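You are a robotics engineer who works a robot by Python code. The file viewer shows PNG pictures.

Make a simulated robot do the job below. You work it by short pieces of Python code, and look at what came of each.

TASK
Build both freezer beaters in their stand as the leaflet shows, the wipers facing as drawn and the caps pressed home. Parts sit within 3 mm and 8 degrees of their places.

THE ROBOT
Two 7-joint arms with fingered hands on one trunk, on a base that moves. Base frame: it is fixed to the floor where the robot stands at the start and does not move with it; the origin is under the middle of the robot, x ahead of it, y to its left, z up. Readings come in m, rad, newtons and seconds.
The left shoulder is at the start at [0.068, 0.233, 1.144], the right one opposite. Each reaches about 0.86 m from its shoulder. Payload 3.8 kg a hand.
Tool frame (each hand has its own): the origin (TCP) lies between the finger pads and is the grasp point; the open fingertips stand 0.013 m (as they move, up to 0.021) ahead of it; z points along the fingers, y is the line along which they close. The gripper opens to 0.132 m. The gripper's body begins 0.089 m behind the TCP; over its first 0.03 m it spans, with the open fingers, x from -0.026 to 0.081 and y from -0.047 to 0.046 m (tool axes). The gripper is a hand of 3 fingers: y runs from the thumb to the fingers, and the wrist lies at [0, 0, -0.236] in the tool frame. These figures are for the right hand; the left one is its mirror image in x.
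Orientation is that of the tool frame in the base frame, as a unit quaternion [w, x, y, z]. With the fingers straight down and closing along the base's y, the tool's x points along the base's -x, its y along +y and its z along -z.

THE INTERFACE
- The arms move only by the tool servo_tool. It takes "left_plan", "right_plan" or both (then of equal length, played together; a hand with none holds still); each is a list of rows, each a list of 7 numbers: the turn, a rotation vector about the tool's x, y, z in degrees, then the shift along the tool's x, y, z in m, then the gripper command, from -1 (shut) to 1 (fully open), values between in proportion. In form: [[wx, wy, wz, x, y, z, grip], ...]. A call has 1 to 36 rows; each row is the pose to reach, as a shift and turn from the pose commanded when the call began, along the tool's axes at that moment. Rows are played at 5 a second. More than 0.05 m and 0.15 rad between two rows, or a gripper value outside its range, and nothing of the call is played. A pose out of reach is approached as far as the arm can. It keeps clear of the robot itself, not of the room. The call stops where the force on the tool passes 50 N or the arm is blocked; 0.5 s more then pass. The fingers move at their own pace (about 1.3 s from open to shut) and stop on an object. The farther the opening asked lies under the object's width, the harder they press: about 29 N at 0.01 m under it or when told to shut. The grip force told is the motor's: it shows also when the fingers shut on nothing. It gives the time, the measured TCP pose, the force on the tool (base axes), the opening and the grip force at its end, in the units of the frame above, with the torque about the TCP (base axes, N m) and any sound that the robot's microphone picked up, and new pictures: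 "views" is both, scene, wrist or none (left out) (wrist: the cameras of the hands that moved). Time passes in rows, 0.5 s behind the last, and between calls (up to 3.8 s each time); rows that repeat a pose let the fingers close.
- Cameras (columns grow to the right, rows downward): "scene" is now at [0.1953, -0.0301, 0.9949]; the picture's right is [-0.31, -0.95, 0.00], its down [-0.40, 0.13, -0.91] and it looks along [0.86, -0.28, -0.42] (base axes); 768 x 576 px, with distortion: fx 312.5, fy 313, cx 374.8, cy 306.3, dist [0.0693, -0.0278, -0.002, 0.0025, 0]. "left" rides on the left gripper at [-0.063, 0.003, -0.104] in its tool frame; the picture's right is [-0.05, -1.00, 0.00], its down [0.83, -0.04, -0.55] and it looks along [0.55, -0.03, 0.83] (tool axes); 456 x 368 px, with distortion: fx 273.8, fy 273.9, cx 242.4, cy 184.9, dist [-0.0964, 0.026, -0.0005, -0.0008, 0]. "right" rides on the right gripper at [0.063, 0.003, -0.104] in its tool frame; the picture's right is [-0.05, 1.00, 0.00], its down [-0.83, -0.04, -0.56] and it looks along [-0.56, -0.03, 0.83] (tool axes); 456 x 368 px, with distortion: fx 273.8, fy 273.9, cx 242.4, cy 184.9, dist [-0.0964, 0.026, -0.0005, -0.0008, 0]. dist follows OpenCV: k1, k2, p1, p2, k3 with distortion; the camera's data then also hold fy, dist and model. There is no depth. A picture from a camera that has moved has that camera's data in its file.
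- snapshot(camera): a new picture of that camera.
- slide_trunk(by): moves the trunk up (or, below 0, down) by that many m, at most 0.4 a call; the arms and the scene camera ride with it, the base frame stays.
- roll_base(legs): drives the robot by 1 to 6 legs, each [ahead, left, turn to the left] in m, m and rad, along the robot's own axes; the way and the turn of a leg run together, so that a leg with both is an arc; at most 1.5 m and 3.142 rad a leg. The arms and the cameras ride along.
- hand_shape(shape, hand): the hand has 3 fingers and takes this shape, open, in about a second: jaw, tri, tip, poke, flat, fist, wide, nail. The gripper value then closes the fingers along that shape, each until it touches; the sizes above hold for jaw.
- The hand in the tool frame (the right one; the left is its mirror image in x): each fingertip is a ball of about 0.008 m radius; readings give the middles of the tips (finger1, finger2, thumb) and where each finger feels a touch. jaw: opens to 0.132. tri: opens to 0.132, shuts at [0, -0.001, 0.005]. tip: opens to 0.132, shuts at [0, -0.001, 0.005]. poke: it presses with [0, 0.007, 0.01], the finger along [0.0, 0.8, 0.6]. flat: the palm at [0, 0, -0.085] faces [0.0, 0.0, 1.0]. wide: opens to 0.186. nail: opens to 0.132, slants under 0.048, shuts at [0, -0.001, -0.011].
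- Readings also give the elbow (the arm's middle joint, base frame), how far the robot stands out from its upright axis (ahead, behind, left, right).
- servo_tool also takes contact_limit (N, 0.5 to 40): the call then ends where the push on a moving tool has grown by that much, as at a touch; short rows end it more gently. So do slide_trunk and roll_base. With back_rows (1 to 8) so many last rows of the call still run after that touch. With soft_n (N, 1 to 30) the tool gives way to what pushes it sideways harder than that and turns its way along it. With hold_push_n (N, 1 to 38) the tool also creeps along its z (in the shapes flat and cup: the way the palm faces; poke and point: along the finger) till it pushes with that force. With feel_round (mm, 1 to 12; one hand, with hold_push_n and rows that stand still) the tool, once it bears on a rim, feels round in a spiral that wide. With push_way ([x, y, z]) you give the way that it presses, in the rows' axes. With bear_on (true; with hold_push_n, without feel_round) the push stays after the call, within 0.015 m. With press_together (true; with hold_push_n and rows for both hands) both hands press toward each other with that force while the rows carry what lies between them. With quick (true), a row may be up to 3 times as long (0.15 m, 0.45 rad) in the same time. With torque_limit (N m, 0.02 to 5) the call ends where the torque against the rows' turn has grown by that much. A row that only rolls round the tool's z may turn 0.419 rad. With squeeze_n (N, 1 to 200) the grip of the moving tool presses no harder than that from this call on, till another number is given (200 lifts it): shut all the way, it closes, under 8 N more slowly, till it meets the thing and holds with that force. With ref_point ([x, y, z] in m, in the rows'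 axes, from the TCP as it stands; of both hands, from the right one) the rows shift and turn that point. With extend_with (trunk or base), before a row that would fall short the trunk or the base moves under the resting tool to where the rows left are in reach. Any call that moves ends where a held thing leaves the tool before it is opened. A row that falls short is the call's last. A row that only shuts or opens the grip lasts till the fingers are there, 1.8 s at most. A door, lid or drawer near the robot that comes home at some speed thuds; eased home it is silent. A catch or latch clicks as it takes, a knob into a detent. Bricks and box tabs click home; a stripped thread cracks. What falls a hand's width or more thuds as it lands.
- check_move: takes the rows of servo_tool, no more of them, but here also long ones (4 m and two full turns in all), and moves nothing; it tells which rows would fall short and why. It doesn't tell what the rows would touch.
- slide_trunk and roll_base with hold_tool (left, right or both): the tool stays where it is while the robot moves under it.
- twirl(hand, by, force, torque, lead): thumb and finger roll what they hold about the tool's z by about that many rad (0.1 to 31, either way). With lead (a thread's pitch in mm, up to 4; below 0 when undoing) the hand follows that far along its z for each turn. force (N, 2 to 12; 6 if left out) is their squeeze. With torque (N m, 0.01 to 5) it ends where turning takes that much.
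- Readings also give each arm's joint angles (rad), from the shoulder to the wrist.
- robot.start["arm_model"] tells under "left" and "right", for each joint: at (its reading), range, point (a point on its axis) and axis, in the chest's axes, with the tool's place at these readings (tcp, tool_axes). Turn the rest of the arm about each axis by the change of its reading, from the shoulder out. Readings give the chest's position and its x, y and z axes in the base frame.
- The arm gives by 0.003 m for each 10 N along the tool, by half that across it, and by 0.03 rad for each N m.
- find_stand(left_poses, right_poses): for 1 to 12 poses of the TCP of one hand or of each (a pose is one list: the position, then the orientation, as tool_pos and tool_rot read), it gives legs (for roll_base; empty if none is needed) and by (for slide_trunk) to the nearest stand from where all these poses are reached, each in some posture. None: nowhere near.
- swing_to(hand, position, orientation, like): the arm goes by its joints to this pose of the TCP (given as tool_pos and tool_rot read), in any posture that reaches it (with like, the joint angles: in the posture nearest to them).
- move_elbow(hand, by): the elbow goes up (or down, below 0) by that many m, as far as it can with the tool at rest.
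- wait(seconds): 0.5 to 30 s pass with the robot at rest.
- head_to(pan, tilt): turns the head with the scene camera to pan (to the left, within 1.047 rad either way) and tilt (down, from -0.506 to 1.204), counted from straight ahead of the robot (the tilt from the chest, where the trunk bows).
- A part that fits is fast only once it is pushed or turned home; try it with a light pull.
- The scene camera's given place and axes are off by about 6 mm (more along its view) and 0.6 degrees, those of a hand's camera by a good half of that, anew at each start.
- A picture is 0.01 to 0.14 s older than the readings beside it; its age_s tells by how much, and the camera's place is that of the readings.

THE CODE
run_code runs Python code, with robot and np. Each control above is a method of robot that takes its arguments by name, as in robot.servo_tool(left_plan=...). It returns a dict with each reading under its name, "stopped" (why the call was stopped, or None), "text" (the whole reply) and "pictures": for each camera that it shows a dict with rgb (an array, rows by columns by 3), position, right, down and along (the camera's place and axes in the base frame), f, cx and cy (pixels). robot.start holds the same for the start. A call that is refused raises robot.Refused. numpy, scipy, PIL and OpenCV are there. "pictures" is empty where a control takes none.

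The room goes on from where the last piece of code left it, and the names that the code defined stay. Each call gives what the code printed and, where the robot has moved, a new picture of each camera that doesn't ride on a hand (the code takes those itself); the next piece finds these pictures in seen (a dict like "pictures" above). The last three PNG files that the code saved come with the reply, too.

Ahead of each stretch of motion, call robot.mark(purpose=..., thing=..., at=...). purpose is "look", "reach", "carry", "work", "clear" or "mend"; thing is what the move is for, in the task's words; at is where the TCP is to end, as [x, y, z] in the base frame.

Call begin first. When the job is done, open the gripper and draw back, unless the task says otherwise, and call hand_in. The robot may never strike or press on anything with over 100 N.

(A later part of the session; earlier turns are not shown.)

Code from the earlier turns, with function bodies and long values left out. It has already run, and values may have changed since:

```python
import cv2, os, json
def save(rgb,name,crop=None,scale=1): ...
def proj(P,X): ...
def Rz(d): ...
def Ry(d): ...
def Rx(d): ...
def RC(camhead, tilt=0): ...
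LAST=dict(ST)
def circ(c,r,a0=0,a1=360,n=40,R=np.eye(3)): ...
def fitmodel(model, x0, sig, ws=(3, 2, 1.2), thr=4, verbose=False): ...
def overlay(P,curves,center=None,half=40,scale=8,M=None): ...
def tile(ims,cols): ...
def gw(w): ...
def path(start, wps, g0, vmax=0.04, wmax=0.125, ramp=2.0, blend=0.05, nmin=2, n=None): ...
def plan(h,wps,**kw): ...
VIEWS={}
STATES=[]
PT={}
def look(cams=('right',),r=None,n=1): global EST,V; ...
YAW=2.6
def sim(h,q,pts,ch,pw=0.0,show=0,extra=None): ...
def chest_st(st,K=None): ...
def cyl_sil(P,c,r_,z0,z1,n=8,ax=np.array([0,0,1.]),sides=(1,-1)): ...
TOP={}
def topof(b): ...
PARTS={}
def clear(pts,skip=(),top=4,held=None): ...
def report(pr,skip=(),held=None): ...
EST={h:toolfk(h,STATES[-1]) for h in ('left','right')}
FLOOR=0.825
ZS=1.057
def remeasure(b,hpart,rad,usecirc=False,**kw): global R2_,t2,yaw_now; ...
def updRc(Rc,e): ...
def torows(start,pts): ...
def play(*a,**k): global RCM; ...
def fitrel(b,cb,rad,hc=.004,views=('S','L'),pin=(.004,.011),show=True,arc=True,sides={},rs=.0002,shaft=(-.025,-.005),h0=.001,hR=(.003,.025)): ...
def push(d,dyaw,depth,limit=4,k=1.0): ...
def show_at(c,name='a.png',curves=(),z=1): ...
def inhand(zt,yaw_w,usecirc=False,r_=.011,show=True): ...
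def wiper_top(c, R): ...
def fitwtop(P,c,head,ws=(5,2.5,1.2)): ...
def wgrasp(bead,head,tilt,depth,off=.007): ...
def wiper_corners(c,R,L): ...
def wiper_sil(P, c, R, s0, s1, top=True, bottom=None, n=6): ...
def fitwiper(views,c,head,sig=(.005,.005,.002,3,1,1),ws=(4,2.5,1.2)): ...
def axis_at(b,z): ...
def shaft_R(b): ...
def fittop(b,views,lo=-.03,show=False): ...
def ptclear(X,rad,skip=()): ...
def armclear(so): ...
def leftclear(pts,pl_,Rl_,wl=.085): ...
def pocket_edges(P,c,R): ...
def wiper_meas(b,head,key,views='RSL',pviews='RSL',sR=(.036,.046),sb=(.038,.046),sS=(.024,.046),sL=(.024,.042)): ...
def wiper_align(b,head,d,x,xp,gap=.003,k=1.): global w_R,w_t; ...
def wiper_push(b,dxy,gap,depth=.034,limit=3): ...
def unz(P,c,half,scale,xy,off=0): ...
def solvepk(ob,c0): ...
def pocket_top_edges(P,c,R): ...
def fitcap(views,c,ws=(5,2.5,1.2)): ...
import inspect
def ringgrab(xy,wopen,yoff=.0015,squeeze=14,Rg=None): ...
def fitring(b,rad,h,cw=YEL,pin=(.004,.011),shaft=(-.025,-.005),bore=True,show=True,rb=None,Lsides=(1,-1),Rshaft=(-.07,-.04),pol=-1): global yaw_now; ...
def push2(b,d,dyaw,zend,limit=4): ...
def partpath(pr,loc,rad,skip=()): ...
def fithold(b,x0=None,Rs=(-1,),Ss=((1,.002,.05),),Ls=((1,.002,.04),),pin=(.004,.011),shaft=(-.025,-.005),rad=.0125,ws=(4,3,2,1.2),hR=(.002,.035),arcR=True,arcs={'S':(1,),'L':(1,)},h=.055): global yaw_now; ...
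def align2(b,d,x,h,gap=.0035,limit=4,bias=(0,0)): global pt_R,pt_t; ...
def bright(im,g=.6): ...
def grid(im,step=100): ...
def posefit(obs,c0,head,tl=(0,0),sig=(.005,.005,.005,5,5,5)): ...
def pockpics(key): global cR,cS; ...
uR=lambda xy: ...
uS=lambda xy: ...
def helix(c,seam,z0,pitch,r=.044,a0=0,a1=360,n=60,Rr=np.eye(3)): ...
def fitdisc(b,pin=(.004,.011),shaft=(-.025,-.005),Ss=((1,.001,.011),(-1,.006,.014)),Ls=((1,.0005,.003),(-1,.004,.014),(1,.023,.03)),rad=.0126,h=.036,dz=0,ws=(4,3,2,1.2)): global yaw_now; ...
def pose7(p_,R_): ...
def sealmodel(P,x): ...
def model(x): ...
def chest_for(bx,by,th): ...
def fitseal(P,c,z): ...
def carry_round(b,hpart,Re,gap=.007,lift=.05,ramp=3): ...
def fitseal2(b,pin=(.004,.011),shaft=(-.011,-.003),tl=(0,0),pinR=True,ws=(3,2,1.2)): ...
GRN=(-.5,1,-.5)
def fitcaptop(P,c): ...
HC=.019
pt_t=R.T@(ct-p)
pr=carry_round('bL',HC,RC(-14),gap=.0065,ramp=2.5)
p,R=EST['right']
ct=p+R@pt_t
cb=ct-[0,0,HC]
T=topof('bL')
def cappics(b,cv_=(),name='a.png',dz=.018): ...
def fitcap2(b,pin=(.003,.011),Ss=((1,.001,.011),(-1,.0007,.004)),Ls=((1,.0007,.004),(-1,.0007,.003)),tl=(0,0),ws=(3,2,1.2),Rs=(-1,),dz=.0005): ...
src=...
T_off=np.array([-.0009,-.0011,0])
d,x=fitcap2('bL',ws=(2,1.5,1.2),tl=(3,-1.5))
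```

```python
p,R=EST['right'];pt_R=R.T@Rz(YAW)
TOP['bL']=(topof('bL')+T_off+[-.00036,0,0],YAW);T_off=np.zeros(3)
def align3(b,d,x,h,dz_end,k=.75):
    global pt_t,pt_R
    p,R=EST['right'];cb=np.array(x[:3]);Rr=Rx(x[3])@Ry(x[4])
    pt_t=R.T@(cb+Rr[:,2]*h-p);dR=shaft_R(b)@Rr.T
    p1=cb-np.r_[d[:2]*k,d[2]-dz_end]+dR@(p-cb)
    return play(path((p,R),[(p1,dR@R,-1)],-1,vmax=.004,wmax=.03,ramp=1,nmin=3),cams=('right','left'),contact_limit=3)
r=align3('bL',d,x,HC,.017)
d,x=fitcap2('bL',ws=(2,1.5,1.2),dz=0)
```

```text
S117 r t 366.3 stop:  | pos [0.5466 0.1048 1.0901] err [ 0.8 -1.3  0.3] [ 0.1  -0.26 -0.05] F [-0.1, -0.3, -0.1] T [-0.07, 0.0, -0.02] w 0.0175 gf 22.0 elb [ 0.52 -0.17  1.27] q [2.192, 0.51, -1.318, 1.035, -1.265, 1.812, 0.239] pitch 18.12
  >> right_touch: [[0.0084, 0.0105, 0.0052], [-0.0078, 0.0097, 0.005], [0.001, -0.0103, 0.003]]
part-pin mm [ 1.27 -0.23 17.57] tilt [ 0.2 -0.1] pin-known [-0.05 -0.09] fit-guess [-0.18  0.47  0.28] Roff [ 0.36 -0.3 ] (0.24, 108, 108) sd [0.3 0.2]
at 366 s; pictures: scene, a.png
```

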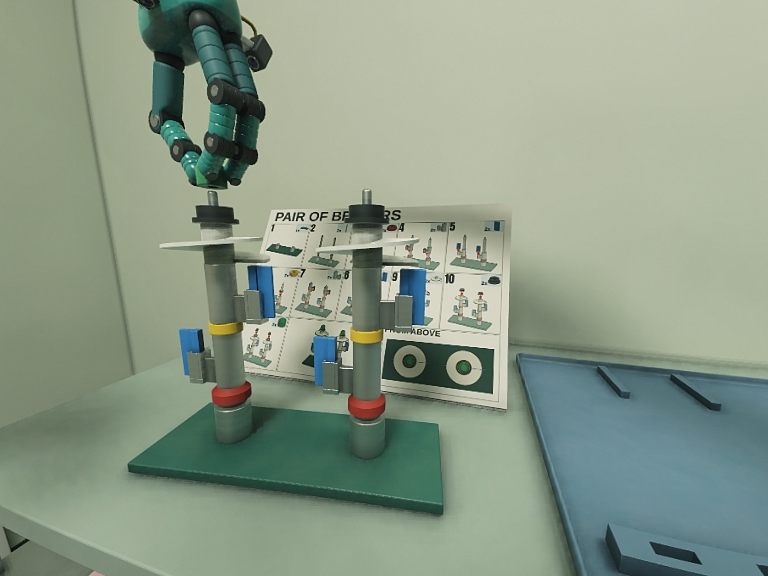

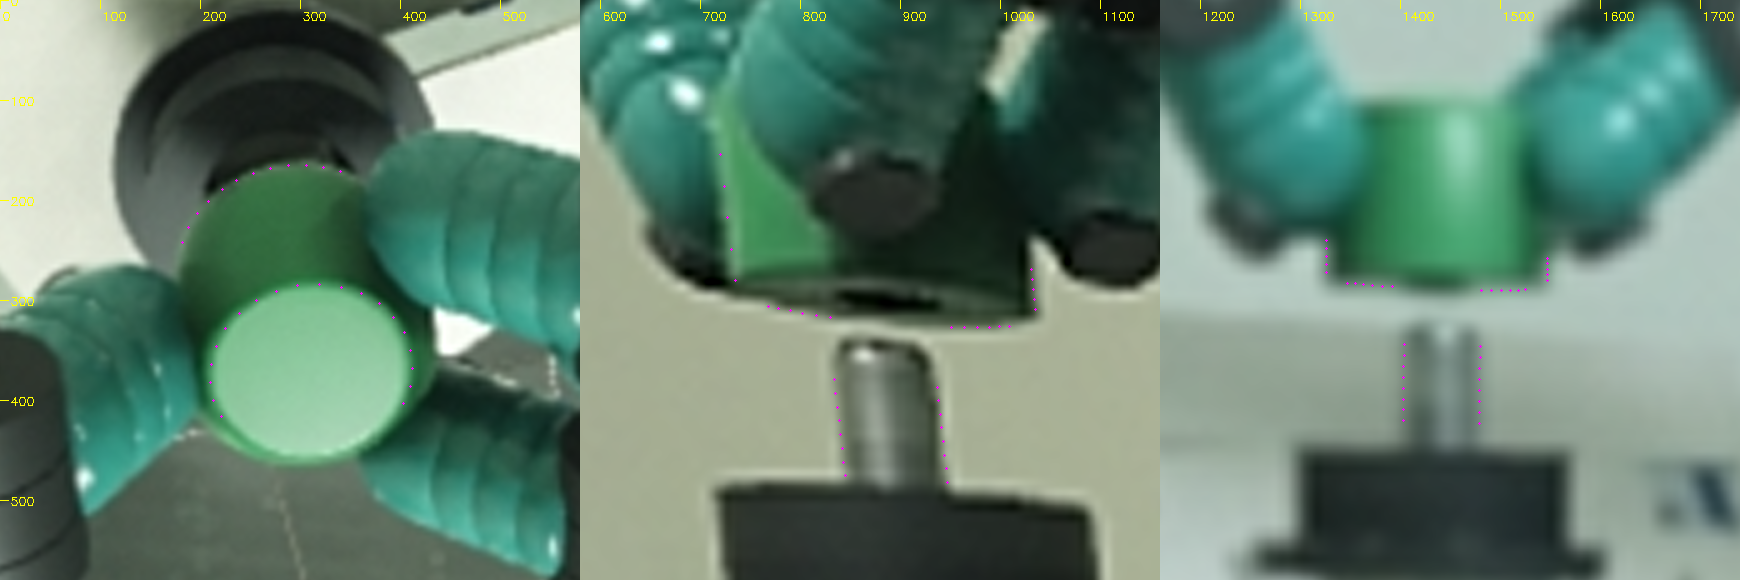

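```python
def capon(d,limit=5):
    p,R=EST['right'];p1=p-np.r_[d[:2],0];g=d[2]-.0145
    zz=[0,max(g-.001,.0005),g+.0005,g+.002,g+.004,g+.007,g+.010,g+.012,g+.014,g+.016,g+.018]
    r=play([(p1-[0,0,z],R,-1) for z in zz],cams=('right','left'),contact_limit=limit)
    print('cap bottom over shoulder',round((d[2]-(p[2]-EST['right'][0][2]))*1e3,1));return r
r=capon(d*[.95,.95,1]);print(r['text'][-300:])
cappics('bL',dz=.008)
```

```text
S118 r t 369.0 stop: stopped in row 11 (right hand): the force on the tool change | pos [0.5446 0.105  1.0739] err [-0.8 -0.1  4.9] [ 0.07 -0.12 -0.13] F [-0.6, -0.1, 2.1] T [0.0, -0.03, -0.01] w 0.0175 gf 22.2 elb [ 0.52 -0.17  1.26] q [2.166, 0.518, -1.323, 1.08, -1.276, 1.782, 0.265] pitch 18.12
  >> right_touch: [[0.0074, 0.0111, 0.0058], [-0.0076, 0.0101, 0.0035], [0.0011, -0.0097, 0.0026]] | heard: snap
cap bottom over shoulder 1.4
398]
chest axes: [[0.8229, 0.4755, -0.311], [-0.5003, 0.8658, 0.0], [0.2693, 0.1556, 0.9504]]
head pan, tilt: [-0.314, 0.199]
heard: snap
stopped in row 11 (right hand): the force on the tool changed by as much as was asked; the commanded pose now lies on the row's line, as far along as the tool got
at 369 s; pictures: scene, a.png
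```

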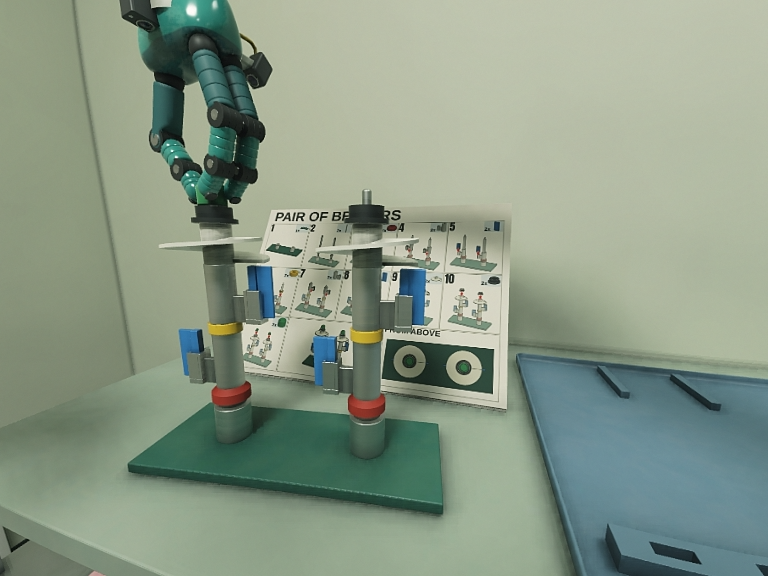

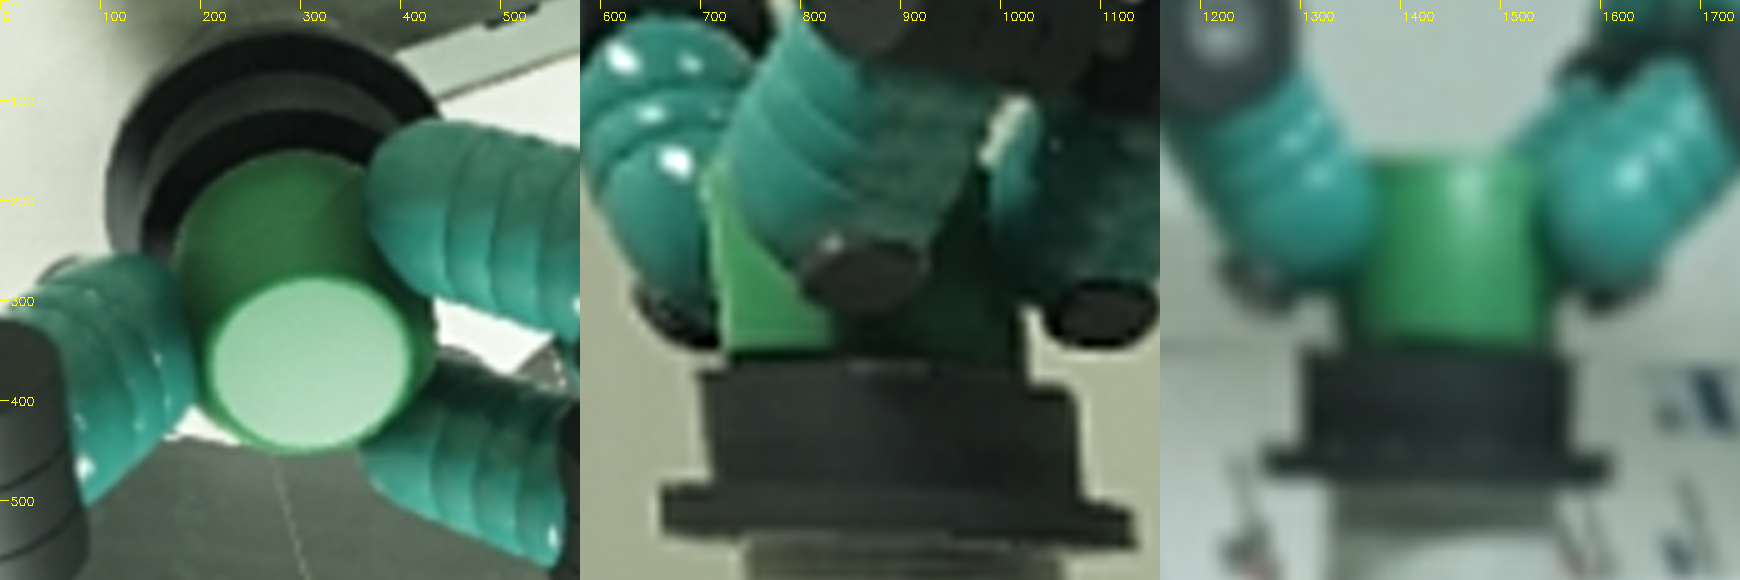

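```python
p,R=EST['right']
robot.mark(purpose='work',thing='green cap',at=[float(p[0]),float(p[1]),float(p[2]-.001)])
r=play([(p-[0,0,z],R,-1) for z in (.001,.002,.003,.004,.005,.006)],cams=('right','left'),contact_limit=12)
print('moved',round((EST['right'][0][2]-p[2])*1e3,1));cappics('bL',dz=.008)
```

```text
S119 r t 370.6 stop:  | pos [0.5453 0.1057 1.0726] err [0.7 0.7 4.7] [0.22 0.   0.08] F [0.6, -0.2, 13.6] T [0.01, -0.02, 0.01] w 0.0181 gf 22.1 elb [ 0.52 -0.18  1.26] q [2.162, 0.517, -1.323, 1.077, -1.279, 1.777, 0.26] pitch 18.06
  >> right_touch: [[0.0078, 0.0114, 0.0037], [-0.0083, 0.0104, 0.0036], [0.0007, -0.0106, 0.003]]
moved -1.3
at 371 s; pictures: scene, a.png
```

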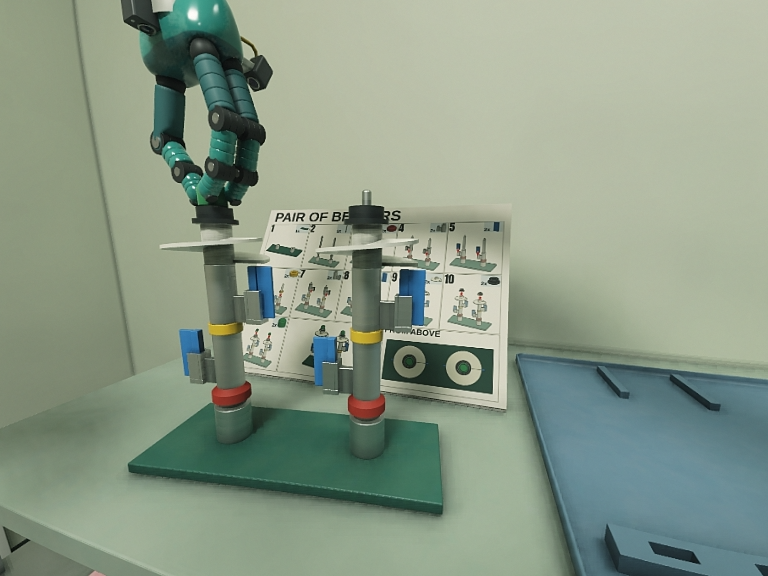

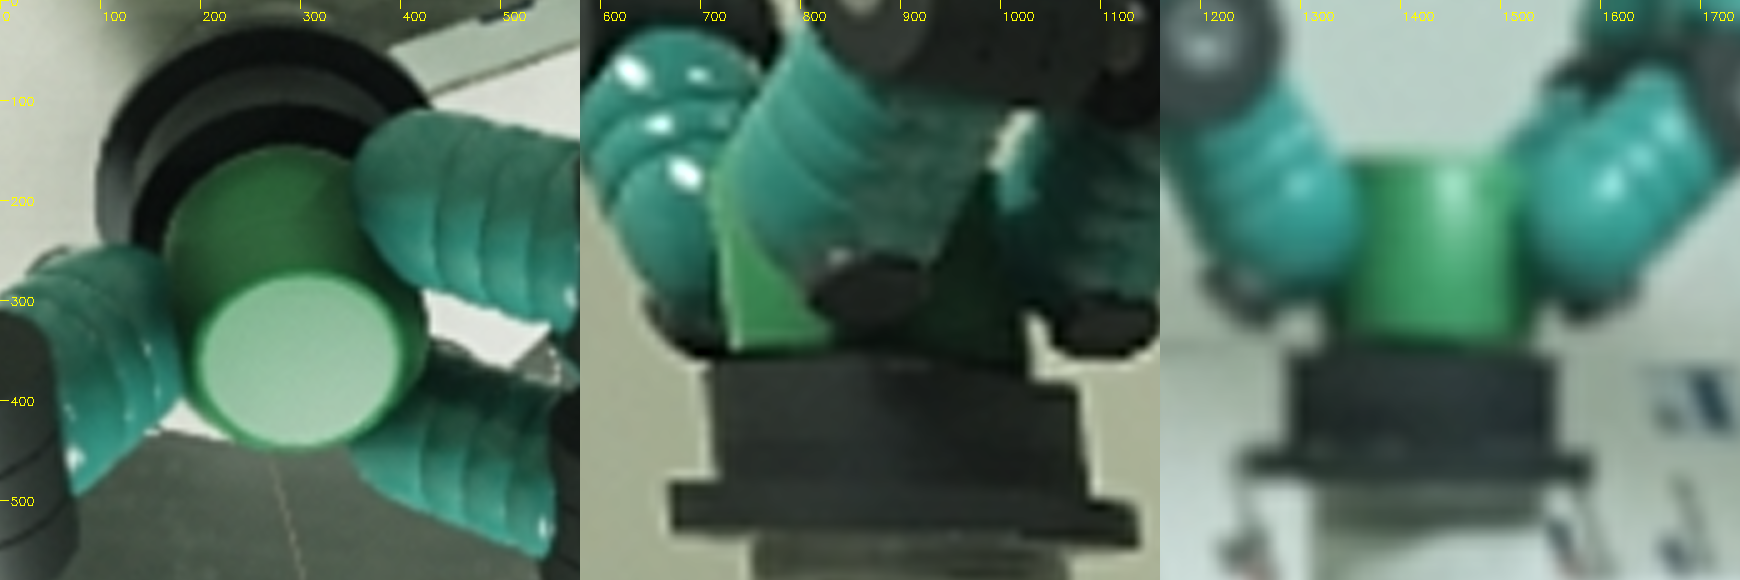

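```python
p,R=EST['right']
r=play([(p+[0,0,z],R,-1) for z in (.002,.004,.0055,.0065,.0073,.0073,.0073)],cams=('right','left'),contact_limit=17)
print('moved',round((EST['right'][0][2]-p[2])*1e3,1));cappics('bL',dz=.008)
```

```text
S120 r t 372.1 stop:  | pos [0.5468 0.1052 1.0752] err [ 1.6 -0.5 -4.8] [-0.17 -0.1  -0.04] F [0.2, 0.7, -2.9] T [0.04, -0.06, -0.02] w 0.0178 gf 22.0 elb [ 0.52 -0.18  1.26] q [2.168, 0.518, -1.323, 1.073, -1.278, 1.784, 0.258] pitch 18.15
  >> right_mean force: [-0.37, -0.08, -2.57] | right_touch: [[0.009, 0.0114, 0.0043], [-0.0083, 0.0099, 0.0043], [0.0009, -0.0096, 0.0035]]
moved 2.5
at 372 s; pictures: scene, a.png
```

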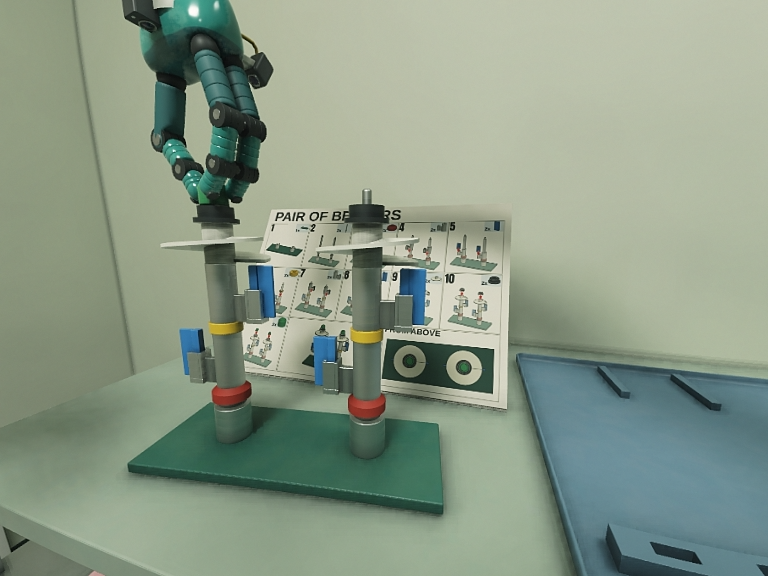

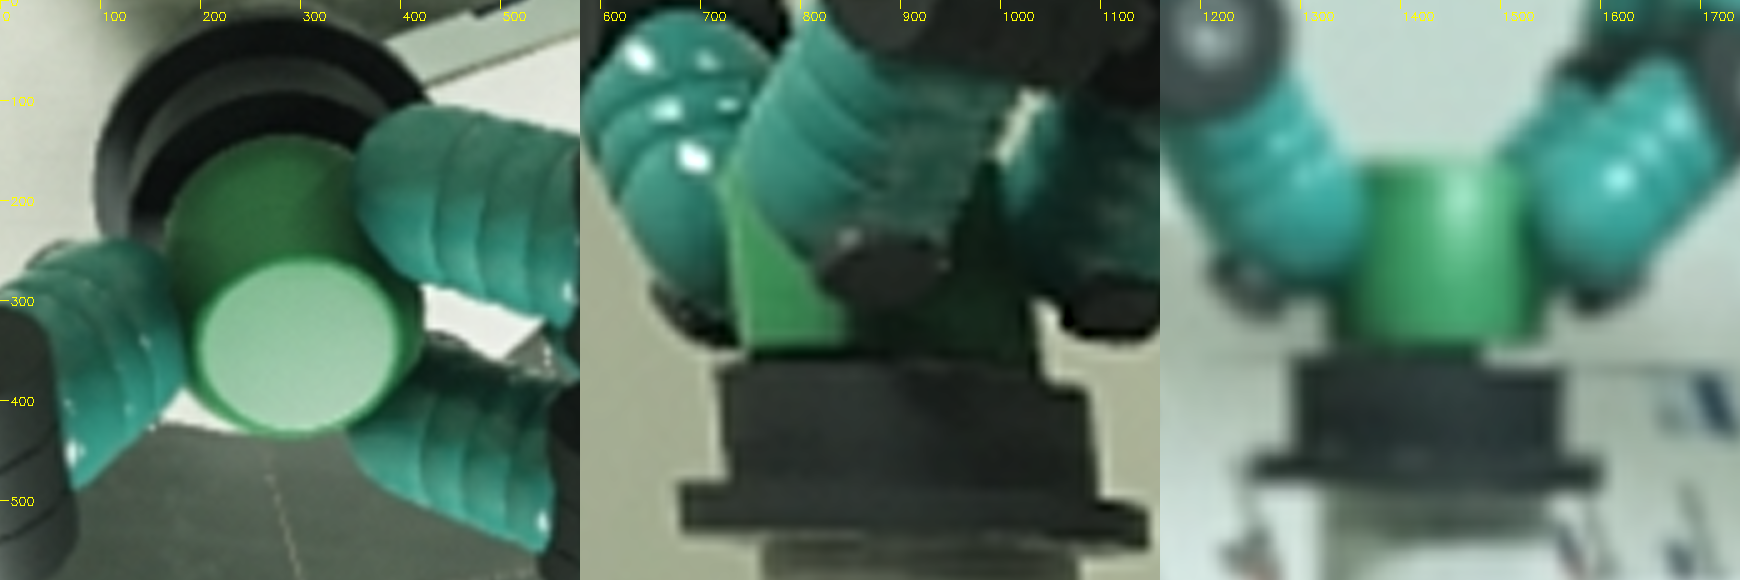

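```python
p,R=EST['right']
PARTS['gL']=(topof('bL')[:2],.012,1.078,1.057)
p0=p-[0,0,.0018]
pre=[(p0,R,-1),(p0,R,gw(.036)),(p0,R,gw(.036))]
Rg=RC(-40);g=np.r_[PARTS['g2'][0],FLOOR+.0172]-Rg[:,1]*.002
w=[(np.r_[p[:2],1.095],R,None),(np.r_[p[:2],1.12],R,None),([.55,-.075,1.115],RC(-20),None)]
pr=pre+path((p0,R),w+[(g+[0,0,.075],Rg,gw(.034)),(g+[0,0,.028],Rg,gw(.034))],gw(.036),blend=.03,vmax=.045)
report(pr[3:],skip=('g2',));cl=clear(pr[3:],('g2',))
if cl[0][1]>=4:
    robot.mark(purpose='reach',thing='green cap',at=[float(v) for v in g])
    r=play(pr,cams=('right','left'))
    x,info,ims=fitcap([V['R']],PARTS['g2'][0]);print(x,info)
    ct,im=fitcaptop(V['R'],np.r_[x[:2],FLOOR+HC])
    save(tile([im,cv2.resize(V['R']['rgb'],None,fx=1.6,fy=1.6)],2),'a.png')
    cappics('bL',name='b.png',dz=.004)
```

```text
rows 18 margins [0.74 0.11 0.76 0.07 1.33 0.16 2.46] err 0.0 elbow z 1.25 1.28 end [ 1.56  2.39 -1.81  2.37 -1.53  1.01 -0.09]
[('gL', 7, 0), ('sL', 13, 0), ('kL', 15, 0), ('sR', 28, 5)]
S121 r t 377.6 stop:  | pos [ 0.5179 -0.4855  0.8706] err [-0.6 -0.3  0.4] [-0.    0.41  0.32] F [-0.2, -0.2, 0.1] T [0.01, 0.0, -0.04] w 0.0345 gf 0.2 elb [ 0.31 -0.65  1.25] q [1.674, 2.409, -1.883, 2.361, -1.548, 1.073, -0.103] pitch 18.28
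[ 0.5175 -0.4863  0.012   0.0146  0.0107] (0.36, 27, 27)
cap top [ 517.9 -486.9    8.4] (0.2, 29, 30)
at 378 s; pictures: scene, a.png, b.png
```

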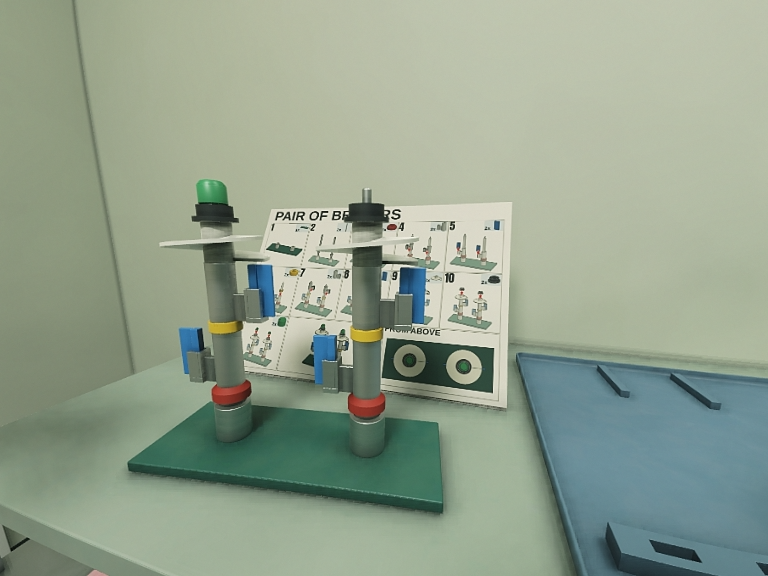

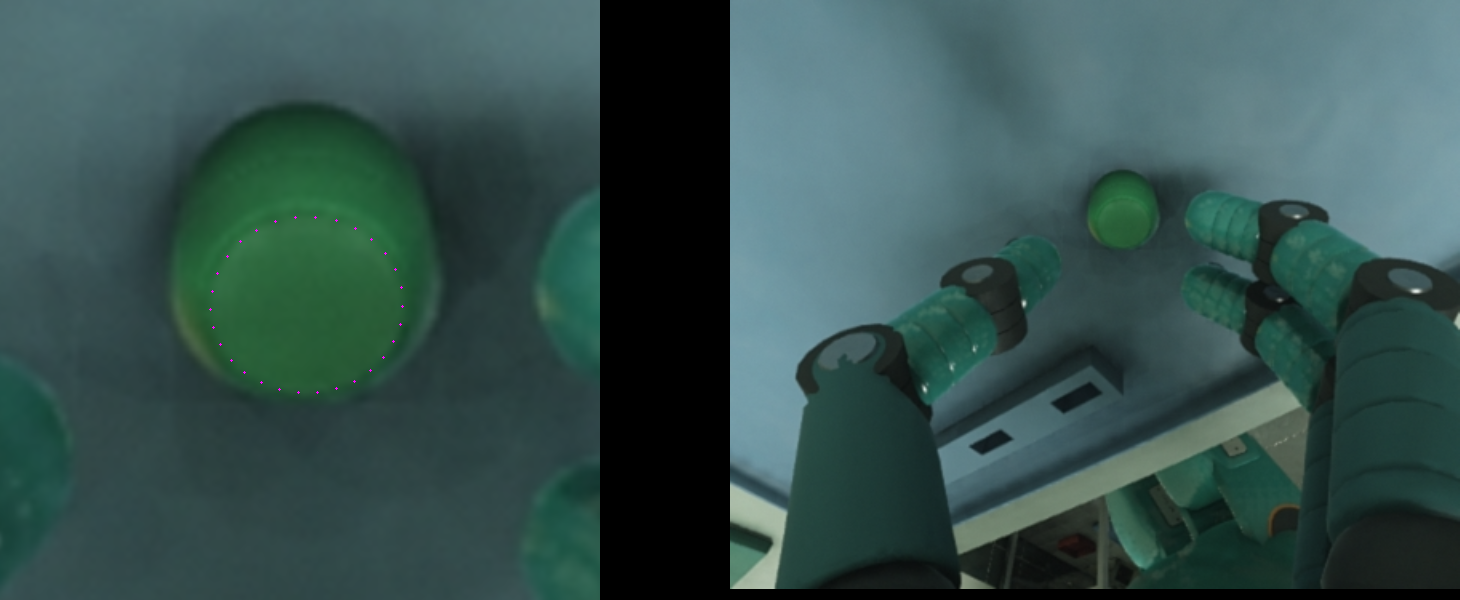

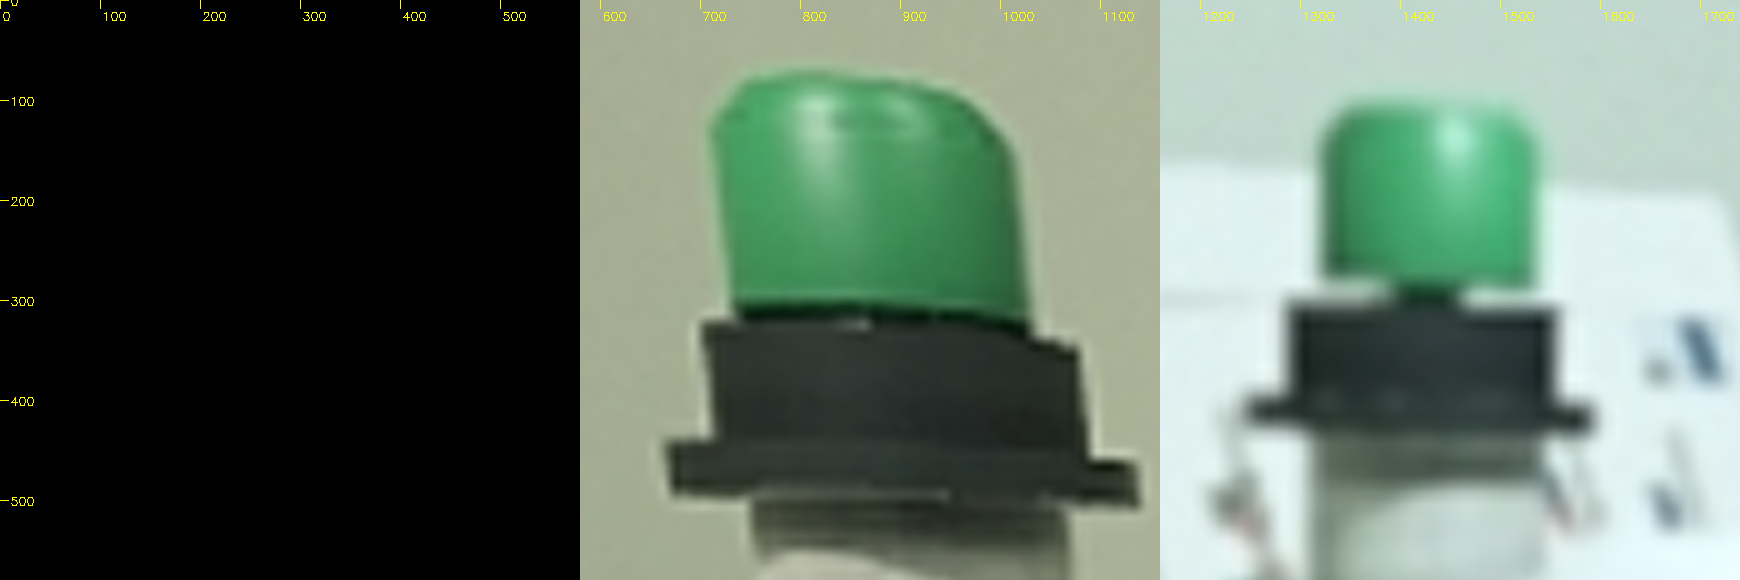

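```python
from scipy.ndimage import map_coordinates,gaussian_filter1d
def profile(P,xy,z0,z1,lat=(-.002,.002)):
    v=np.r_[xy,1.06]-P['position'];u=np.cross([0,0,1.],v);u/=np.linalg.norm(u);zs=np.arange(z0,z1,.0001);o=0
    for l in np.linspace(*lat,7):
        uv=proj(P,np.c_[np.full(len(zs),xy[0]),np.full(len(zs),xy[1]),zs]+u*l)
        o=o+np.stack([map_coordinates(P['rgb'][...,c].astype(float),uv[:,::-1].T,order=3) for c in range(3)],1)/7
    return zs,o
def edge(zs,s,a,b,sg):
    g=np.gradient(gaussian_filter1d(s,4))*sg;m=(zs>a)&(zs<b);g=np.where(m,np.maximum(g,0),0)**2;return (g*zs).sum()/g.sum()
for k in ('L118','L119','L120','L121'):
    P=VIEWS[k];zs,o=profile(P,topof('bL')[:2],1.03,1.09)
    top=edge(zs,o[:,0],1.072,1.083,1);bot=edge(zs,o[:,1],1.038,1.046,-1)
    print(k,'cap top',round(top*1e3,2),'seal bottom',round(bot*1e3,2),'diff',round((top-bot)*1e3,2))
```

```text
L118 cap top 1077.89 seal bottom 1040.73 diff 37.16
L119 cap top 1077.55 seal bottom 1040.42 diff 37.13
L120 cap top 1077.81 seal bottom 1039.91 diff 37.91
L121 cap top 1077.96 seal bottom 1039.62 diff 38.35
at 378 s; pictures: none, as the robot has not moved
```

```python
for k in ('118','119','120','121'):
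    P=VIEWS['L'+k];xy=topof('bL')[:2]
    zs,o=profile(P,xy,1.03,1.09,(-.003,.003));top=edge(zs,o[:,0],1.074,1.082,1)
    zs,o=profile(P,xy,.93,.97,(-.005,.005));yl=(o[:,0]+o[:,1])/2-o[:,2];yr=(edge(zs,yl,.932,.943,1)+edge(zs,yl,.943,.956,-1))/2
    P=VIEWS['S'+k]
    zs,o=profile(P,xy,1.03,1.09,(.006,.008));gr=o[:,1]-(o[:,0]+o[:,2])/2;cb_=edge(zs,gr,1.055,1.063,1)
    zs,o=profile(P,xy,1.03,1.09,(-.003,.003));fb=edge(zs,o[:,1],1.041,1.047,-1)
    zs,o=profile(P,xy,.93,.97,(-.005,.005));yl=(o[:,0]+o[:,1])/2-o[:,2];ys=(edge(zs,yl,.932,.943,1)+edge(zs,yl,.943,.956,-1))/2
    print(k,'L: cap top - yellow',round((top-yr)*1e3,2),'| S: cap bottom - yellow',round((cb_-ys)*1e3,2),'flange - yellow',round((fb-ys)*1e3,2),round(cb_,4))
```

```text
118 L: cap top - yellow 134.94 | S: cap bottom - yellow 115.87 flange - yellow 98.55 1.0606
119 L: cap top - yellow 134.98 | S: cap bottom - yellow 115.38 flange - yellow 98.86 1.0604
120 L: cap top - yellow 134.92 | S: cap bottom - yellow 115.34 flange - yellow 97.37 1.0605
121 L: cap top - yellow 134.64 | S: cap bottom - yellow 115.55 flange - yellow 98.05 1.0606
at 378 s; pictures: none, as the robot has not moved
```

```python
Rg=RC(-40);g=np.r_[.5177,-.4866,FLOOR+.0172]-Rg[:,1]*.002
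pts=plan('right',[(g+[0,0,.012],Rg,gw(.034)),(g+[0,0,.003],Rg,gw(.034))],vmax=.012,blend=.006,ramp=1.5)
r=play(pts)
p,R=EST['right'];ct,im=fitcaptop(V['R'],ct);e=R.T@(ct-p);print(e)
if np.abs(e[:2]-[0,.002]).max()<.006:
    p1=p+R[:,0]*e[0]*.8+R[:,1]*(e[1]-.002)*.8;p1[2]=FLOOR+.0172
    r=play([((p+p1)/2,R,gw(.034)),(p1,R,gw(.034)),(p1,R,gw(.034))]+[(p1,R,-1)]*3,squeeze_n=22,cams=('right','left'))
    p,R=EST['right'];ct,im=fitcaptop(V['R'],ct);pt_t=R.T@(ct-p);pt_R=R.T@Rz(YAW);print(pt_t,LAST['right_fingertips'])
save(tile([im,cv2.resize(V['R']['rgb'],None,fx=1.6,fy=1.6)],2),'a.png')
```

```text
S122 r t 378.9 stop:  | pos [ 0.5178 -0.4836  0.8455] err [-1.1  1.5  0.3] [ 0.16  0.02 -0.13] F [0.0, -1.0, -0.3] T [-0.02, 0.0, 0.04] w 0.0345 gf 0.0 elb [ 0.33 -0.64  1.25] q [1.642, 2.354, -1.953, 2.353, -1.621, 0.974, -0.047] pitch 18.27
cap top [ 517.  -486.3    8.5] (0.42, 26, 30)
[0.0011 0.0026 0.0015]
S123 r t 381.0 stop:  | pos [ 0.5184 -0.4858  0.8426] err [ 0.2 -1.2  0.4] [-0.12  0.01  0.  ] F [0.7, -0.4, 0.9] T [-0.01, -0.01, 0.0] w 0.016 gf 15.5 elb [ 0.33 -0.65  1.25] q [1.639, 2.349, -1.962, 2.346, -1.627, 0.965, -0.049] pitch 18.27
  >> right_mean force: [-0.14, -0.04, 0.05] | right_touch: [[0.0083, 0.0107, 0.003], [-0.0072, 0.011, 0.0052], [-0.0009, -0.0095, 0.0041]]
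cap top [ 516.4 -487.2    8.7] (0.44, 25, 30)
[-0.0007  0.0024 -0.0014] [[0.0117, 0.0151, 0.0038], [-0.0123, 0.0144, 0.0048], [0.0004, -0.0165, 0.0044]]
at 381 s; pictures: scene, a.png
```

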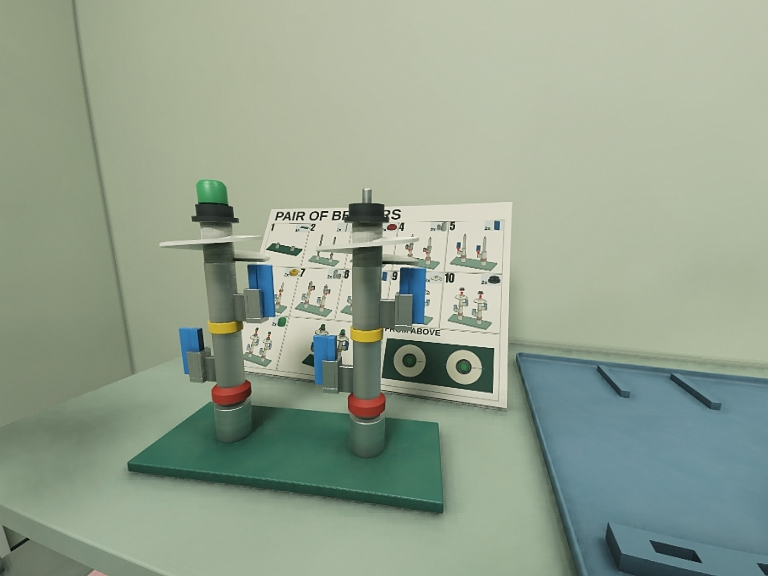

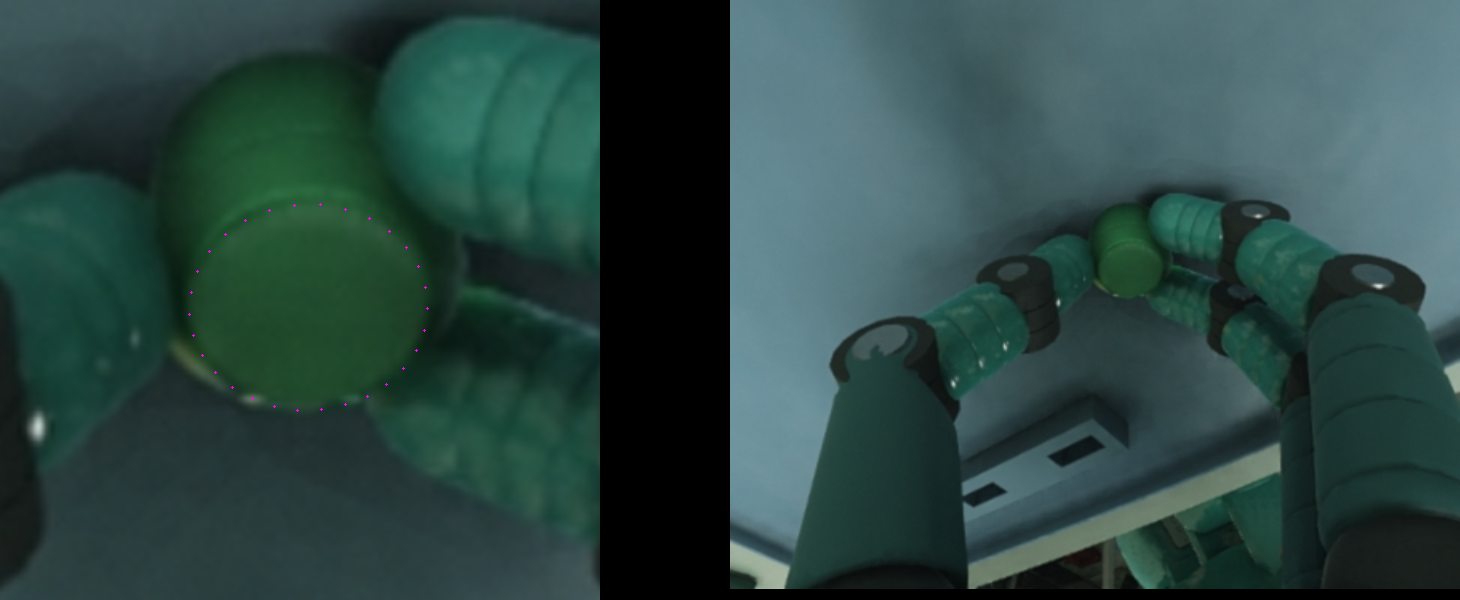

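```python
PARTS.pop('g2')
pr=carry_round('bR',HC,RC(-34),gap=.007,ramp=2.5)
so=sim('right',LAST['right_joint angles'],pr,chest_st(STATES[-1]))
if max(s[1] for s in so)<.001:
    robot.mark(purpose='carry',thing='green cap',at=[float(PT['bR'][0]),float(PT['bR'][1]),1.075])
    r=play(pr,cams=('right','left'))
    d,x=fitcap2('bR',ws=(3,2,1.5,1.2),tl=(1,-1))
```

```text
rows 16 margins [0.79 0.15 0.63 0.07 1.26 0.26 2.28] err 0.0 elbow z 1.24 1.28 end [ 2.16  1.02 -1.32  1.69 -1.17  1.71  0.72]
[('sR', 15, 15), ('kR', 27, 15), ('dRh', 40, 15), ('dR', 52, 15)]
S124 r t 384.6 stop:  | pos [ 0.5544 -0.033   1.0938] err [ 0.6  1.4 -2.2] [-0.16 -0.01 -0.22] F [-0.1, 0.2, 0.3] T [0.0, 0.0, 0.01] w 0.0141 gf 15.6 elb [ 0.56 -0.33  1.28] q [2.121, 1.004, -1.314, 1.679, -1.187, 1.705, 0.724] pitch 17.16
  >> right_touch: [[0.0075, 0.0103, 0.005], [-0.0068, 0.0104, 0.0054], [-0.0005, -0.0101, 0.0035]]
part-pin mm [ 2.74  1.06 19.85] tilt [ 1.1 -3. ] pin-known [-1.39 -0.18] fit-guess [ 0.78 -0.51  0.09] Roff [1.1  0.19] (0.39, 108, 108) sd [0.4 0.3]
at 385 s; pictures: scene, a.png
```

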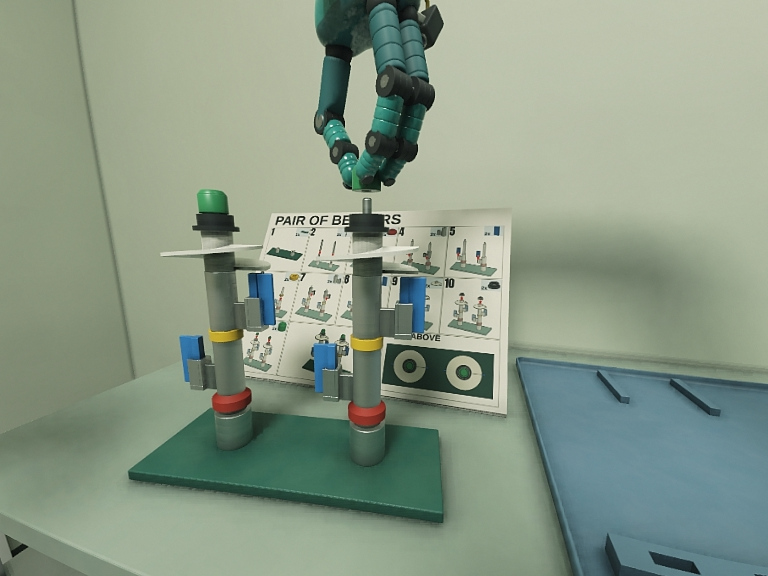

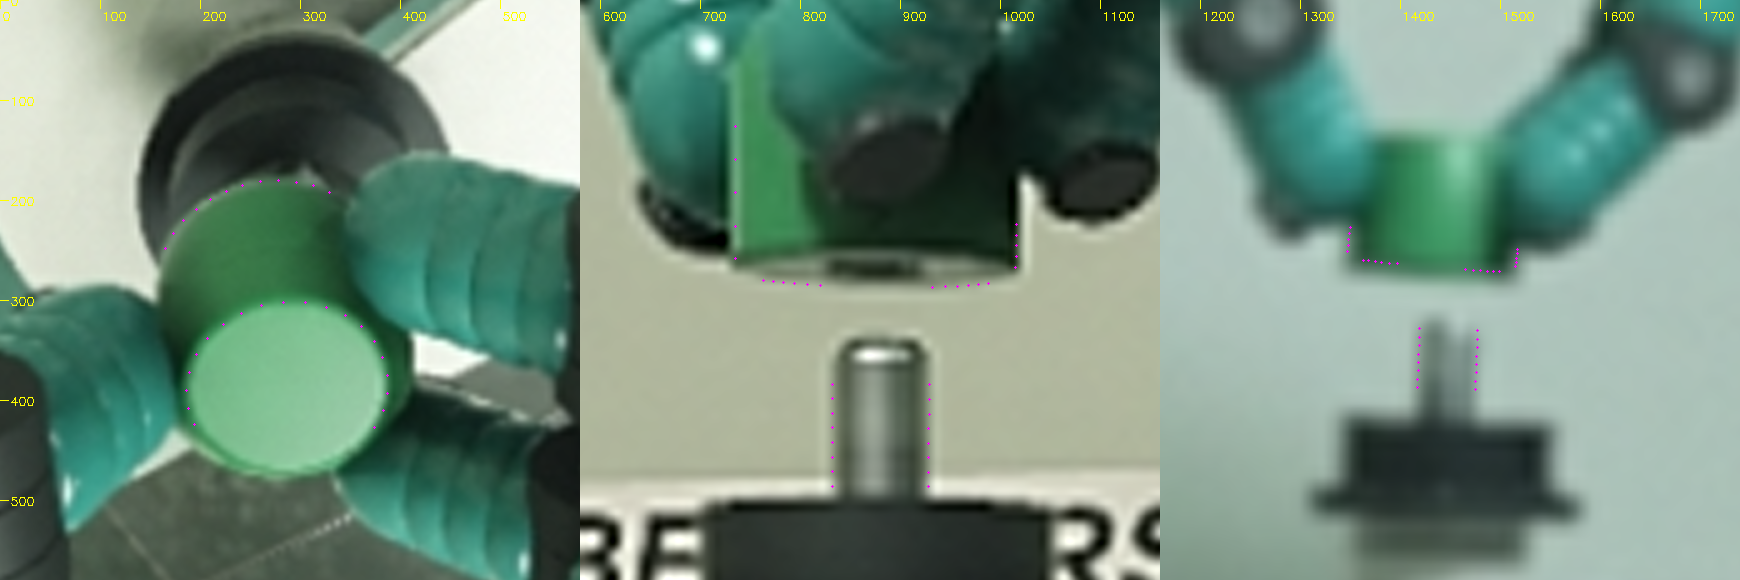

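```python
p,R=EST['right'];TOP['bR']=(topof('bR')+[-.0014,-.0002,0],YAW)
x[4]=-2.5
r=align3('bR',d,x,HC,.017,k=.75)
d,x=fitcap2('bR',ws=(2,1.5,1.2),dz=0)
```

```text
S125 r t 385.6 stop:  | pos [ 0.554  -0.0336  1.0908] err [ 0.9 -0.2 -0.1] [ 0.19  0.02 -0.  ] F [-0.1, 1.3, 0.1] T [0.0, -0.03, 0.01] w 0.0141 gf 15.6 elb [ 0.57 -0.32  1.27] q [2.108, 0.993, -1.314, 1.644, -1.159, 1.721, 0.702] pitch 17.16
  >> right_touch: [[0.008, 0.0108, 0.0052], [-0.0065, 0.011, 0.0049], [0.0003, -0.0104, 0.0031]]
part-pin mm [ 1.32 -0.04 17.69] tilt [ 0.3 -0.2] pin-known [1.61 0.28] fit-guess [1.34 0.15 0.84] Roff [ 0.06 -0.07] (0.36, 107, 108) sd [0.4 0.3]
at 386 s; pictures: scene, a.png
```

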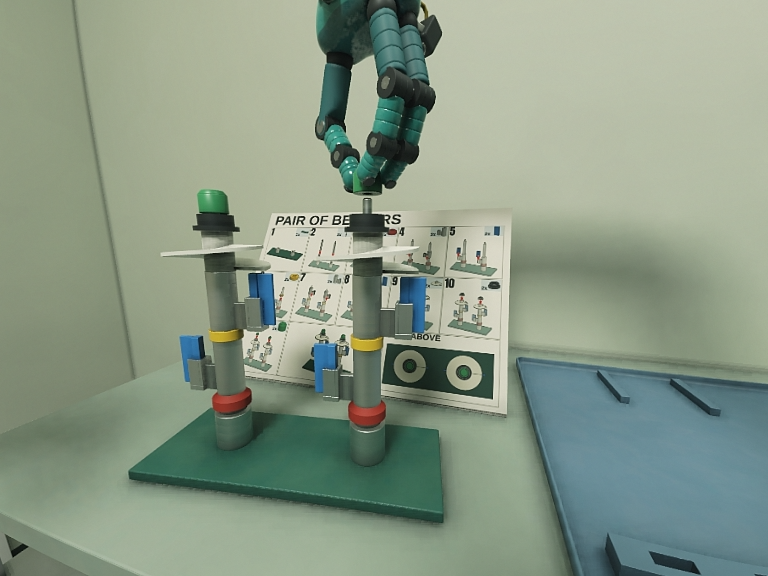

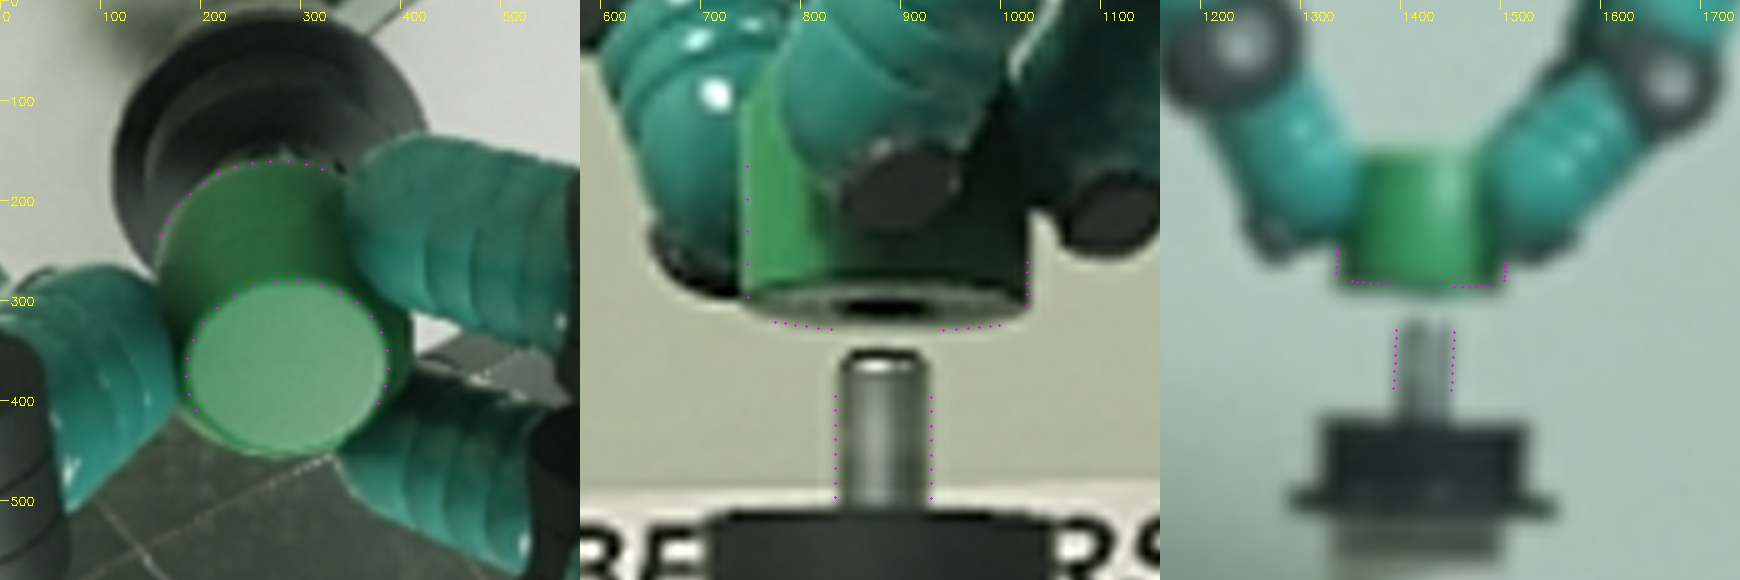

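```python
robot.mark(purpose='work',thing='green cap',at=[float(PT['bR'][0]),float(PT['bR'][1]),1.074])
r=capon(np.array([.0011,.00005,.0185]),limit=8);print(r['text'][-260:])
cappics('bR',dz=.008)
```

```text
S126 r t 388.6 stop: stopped in row 11 (right hand): the force on the tool change | pos [ 0.5527 -0.034   1.0746] err [-0.2 -0.3  5.9] [ 0.1  -0.05  0.03] F [0.2, 0.4, 3.2] T [-0.02, 0.02, 0.0] w 0.0152 gf 22.1 elb [ 0.57 -0.33  1.27] q [2.08, 0.997, -1.319, 1.676, -1.18, 1.691, 0.714] pitch 17.15
  >> right_touch: [[0.0081, 0.0103, 0.0033], [-0.0087, 0.0097, 0.0051], [-0.0003, -0.0096, 0.0038]] | heard: snap
cap bottom over shoulder 2.4
[-0.5003, 0.8658, -0.0001], [0.2553, 0.1476, 0.9555]]
head pan, tilt: [-0.314, 0.199]
heard: snap
stopped in row 11 (right hand): the force on the tool changed by as much as was asked; the commanded pose now lies on the row's line, as far along as the tool got
at 389 s; pictures: scene, a.png
```

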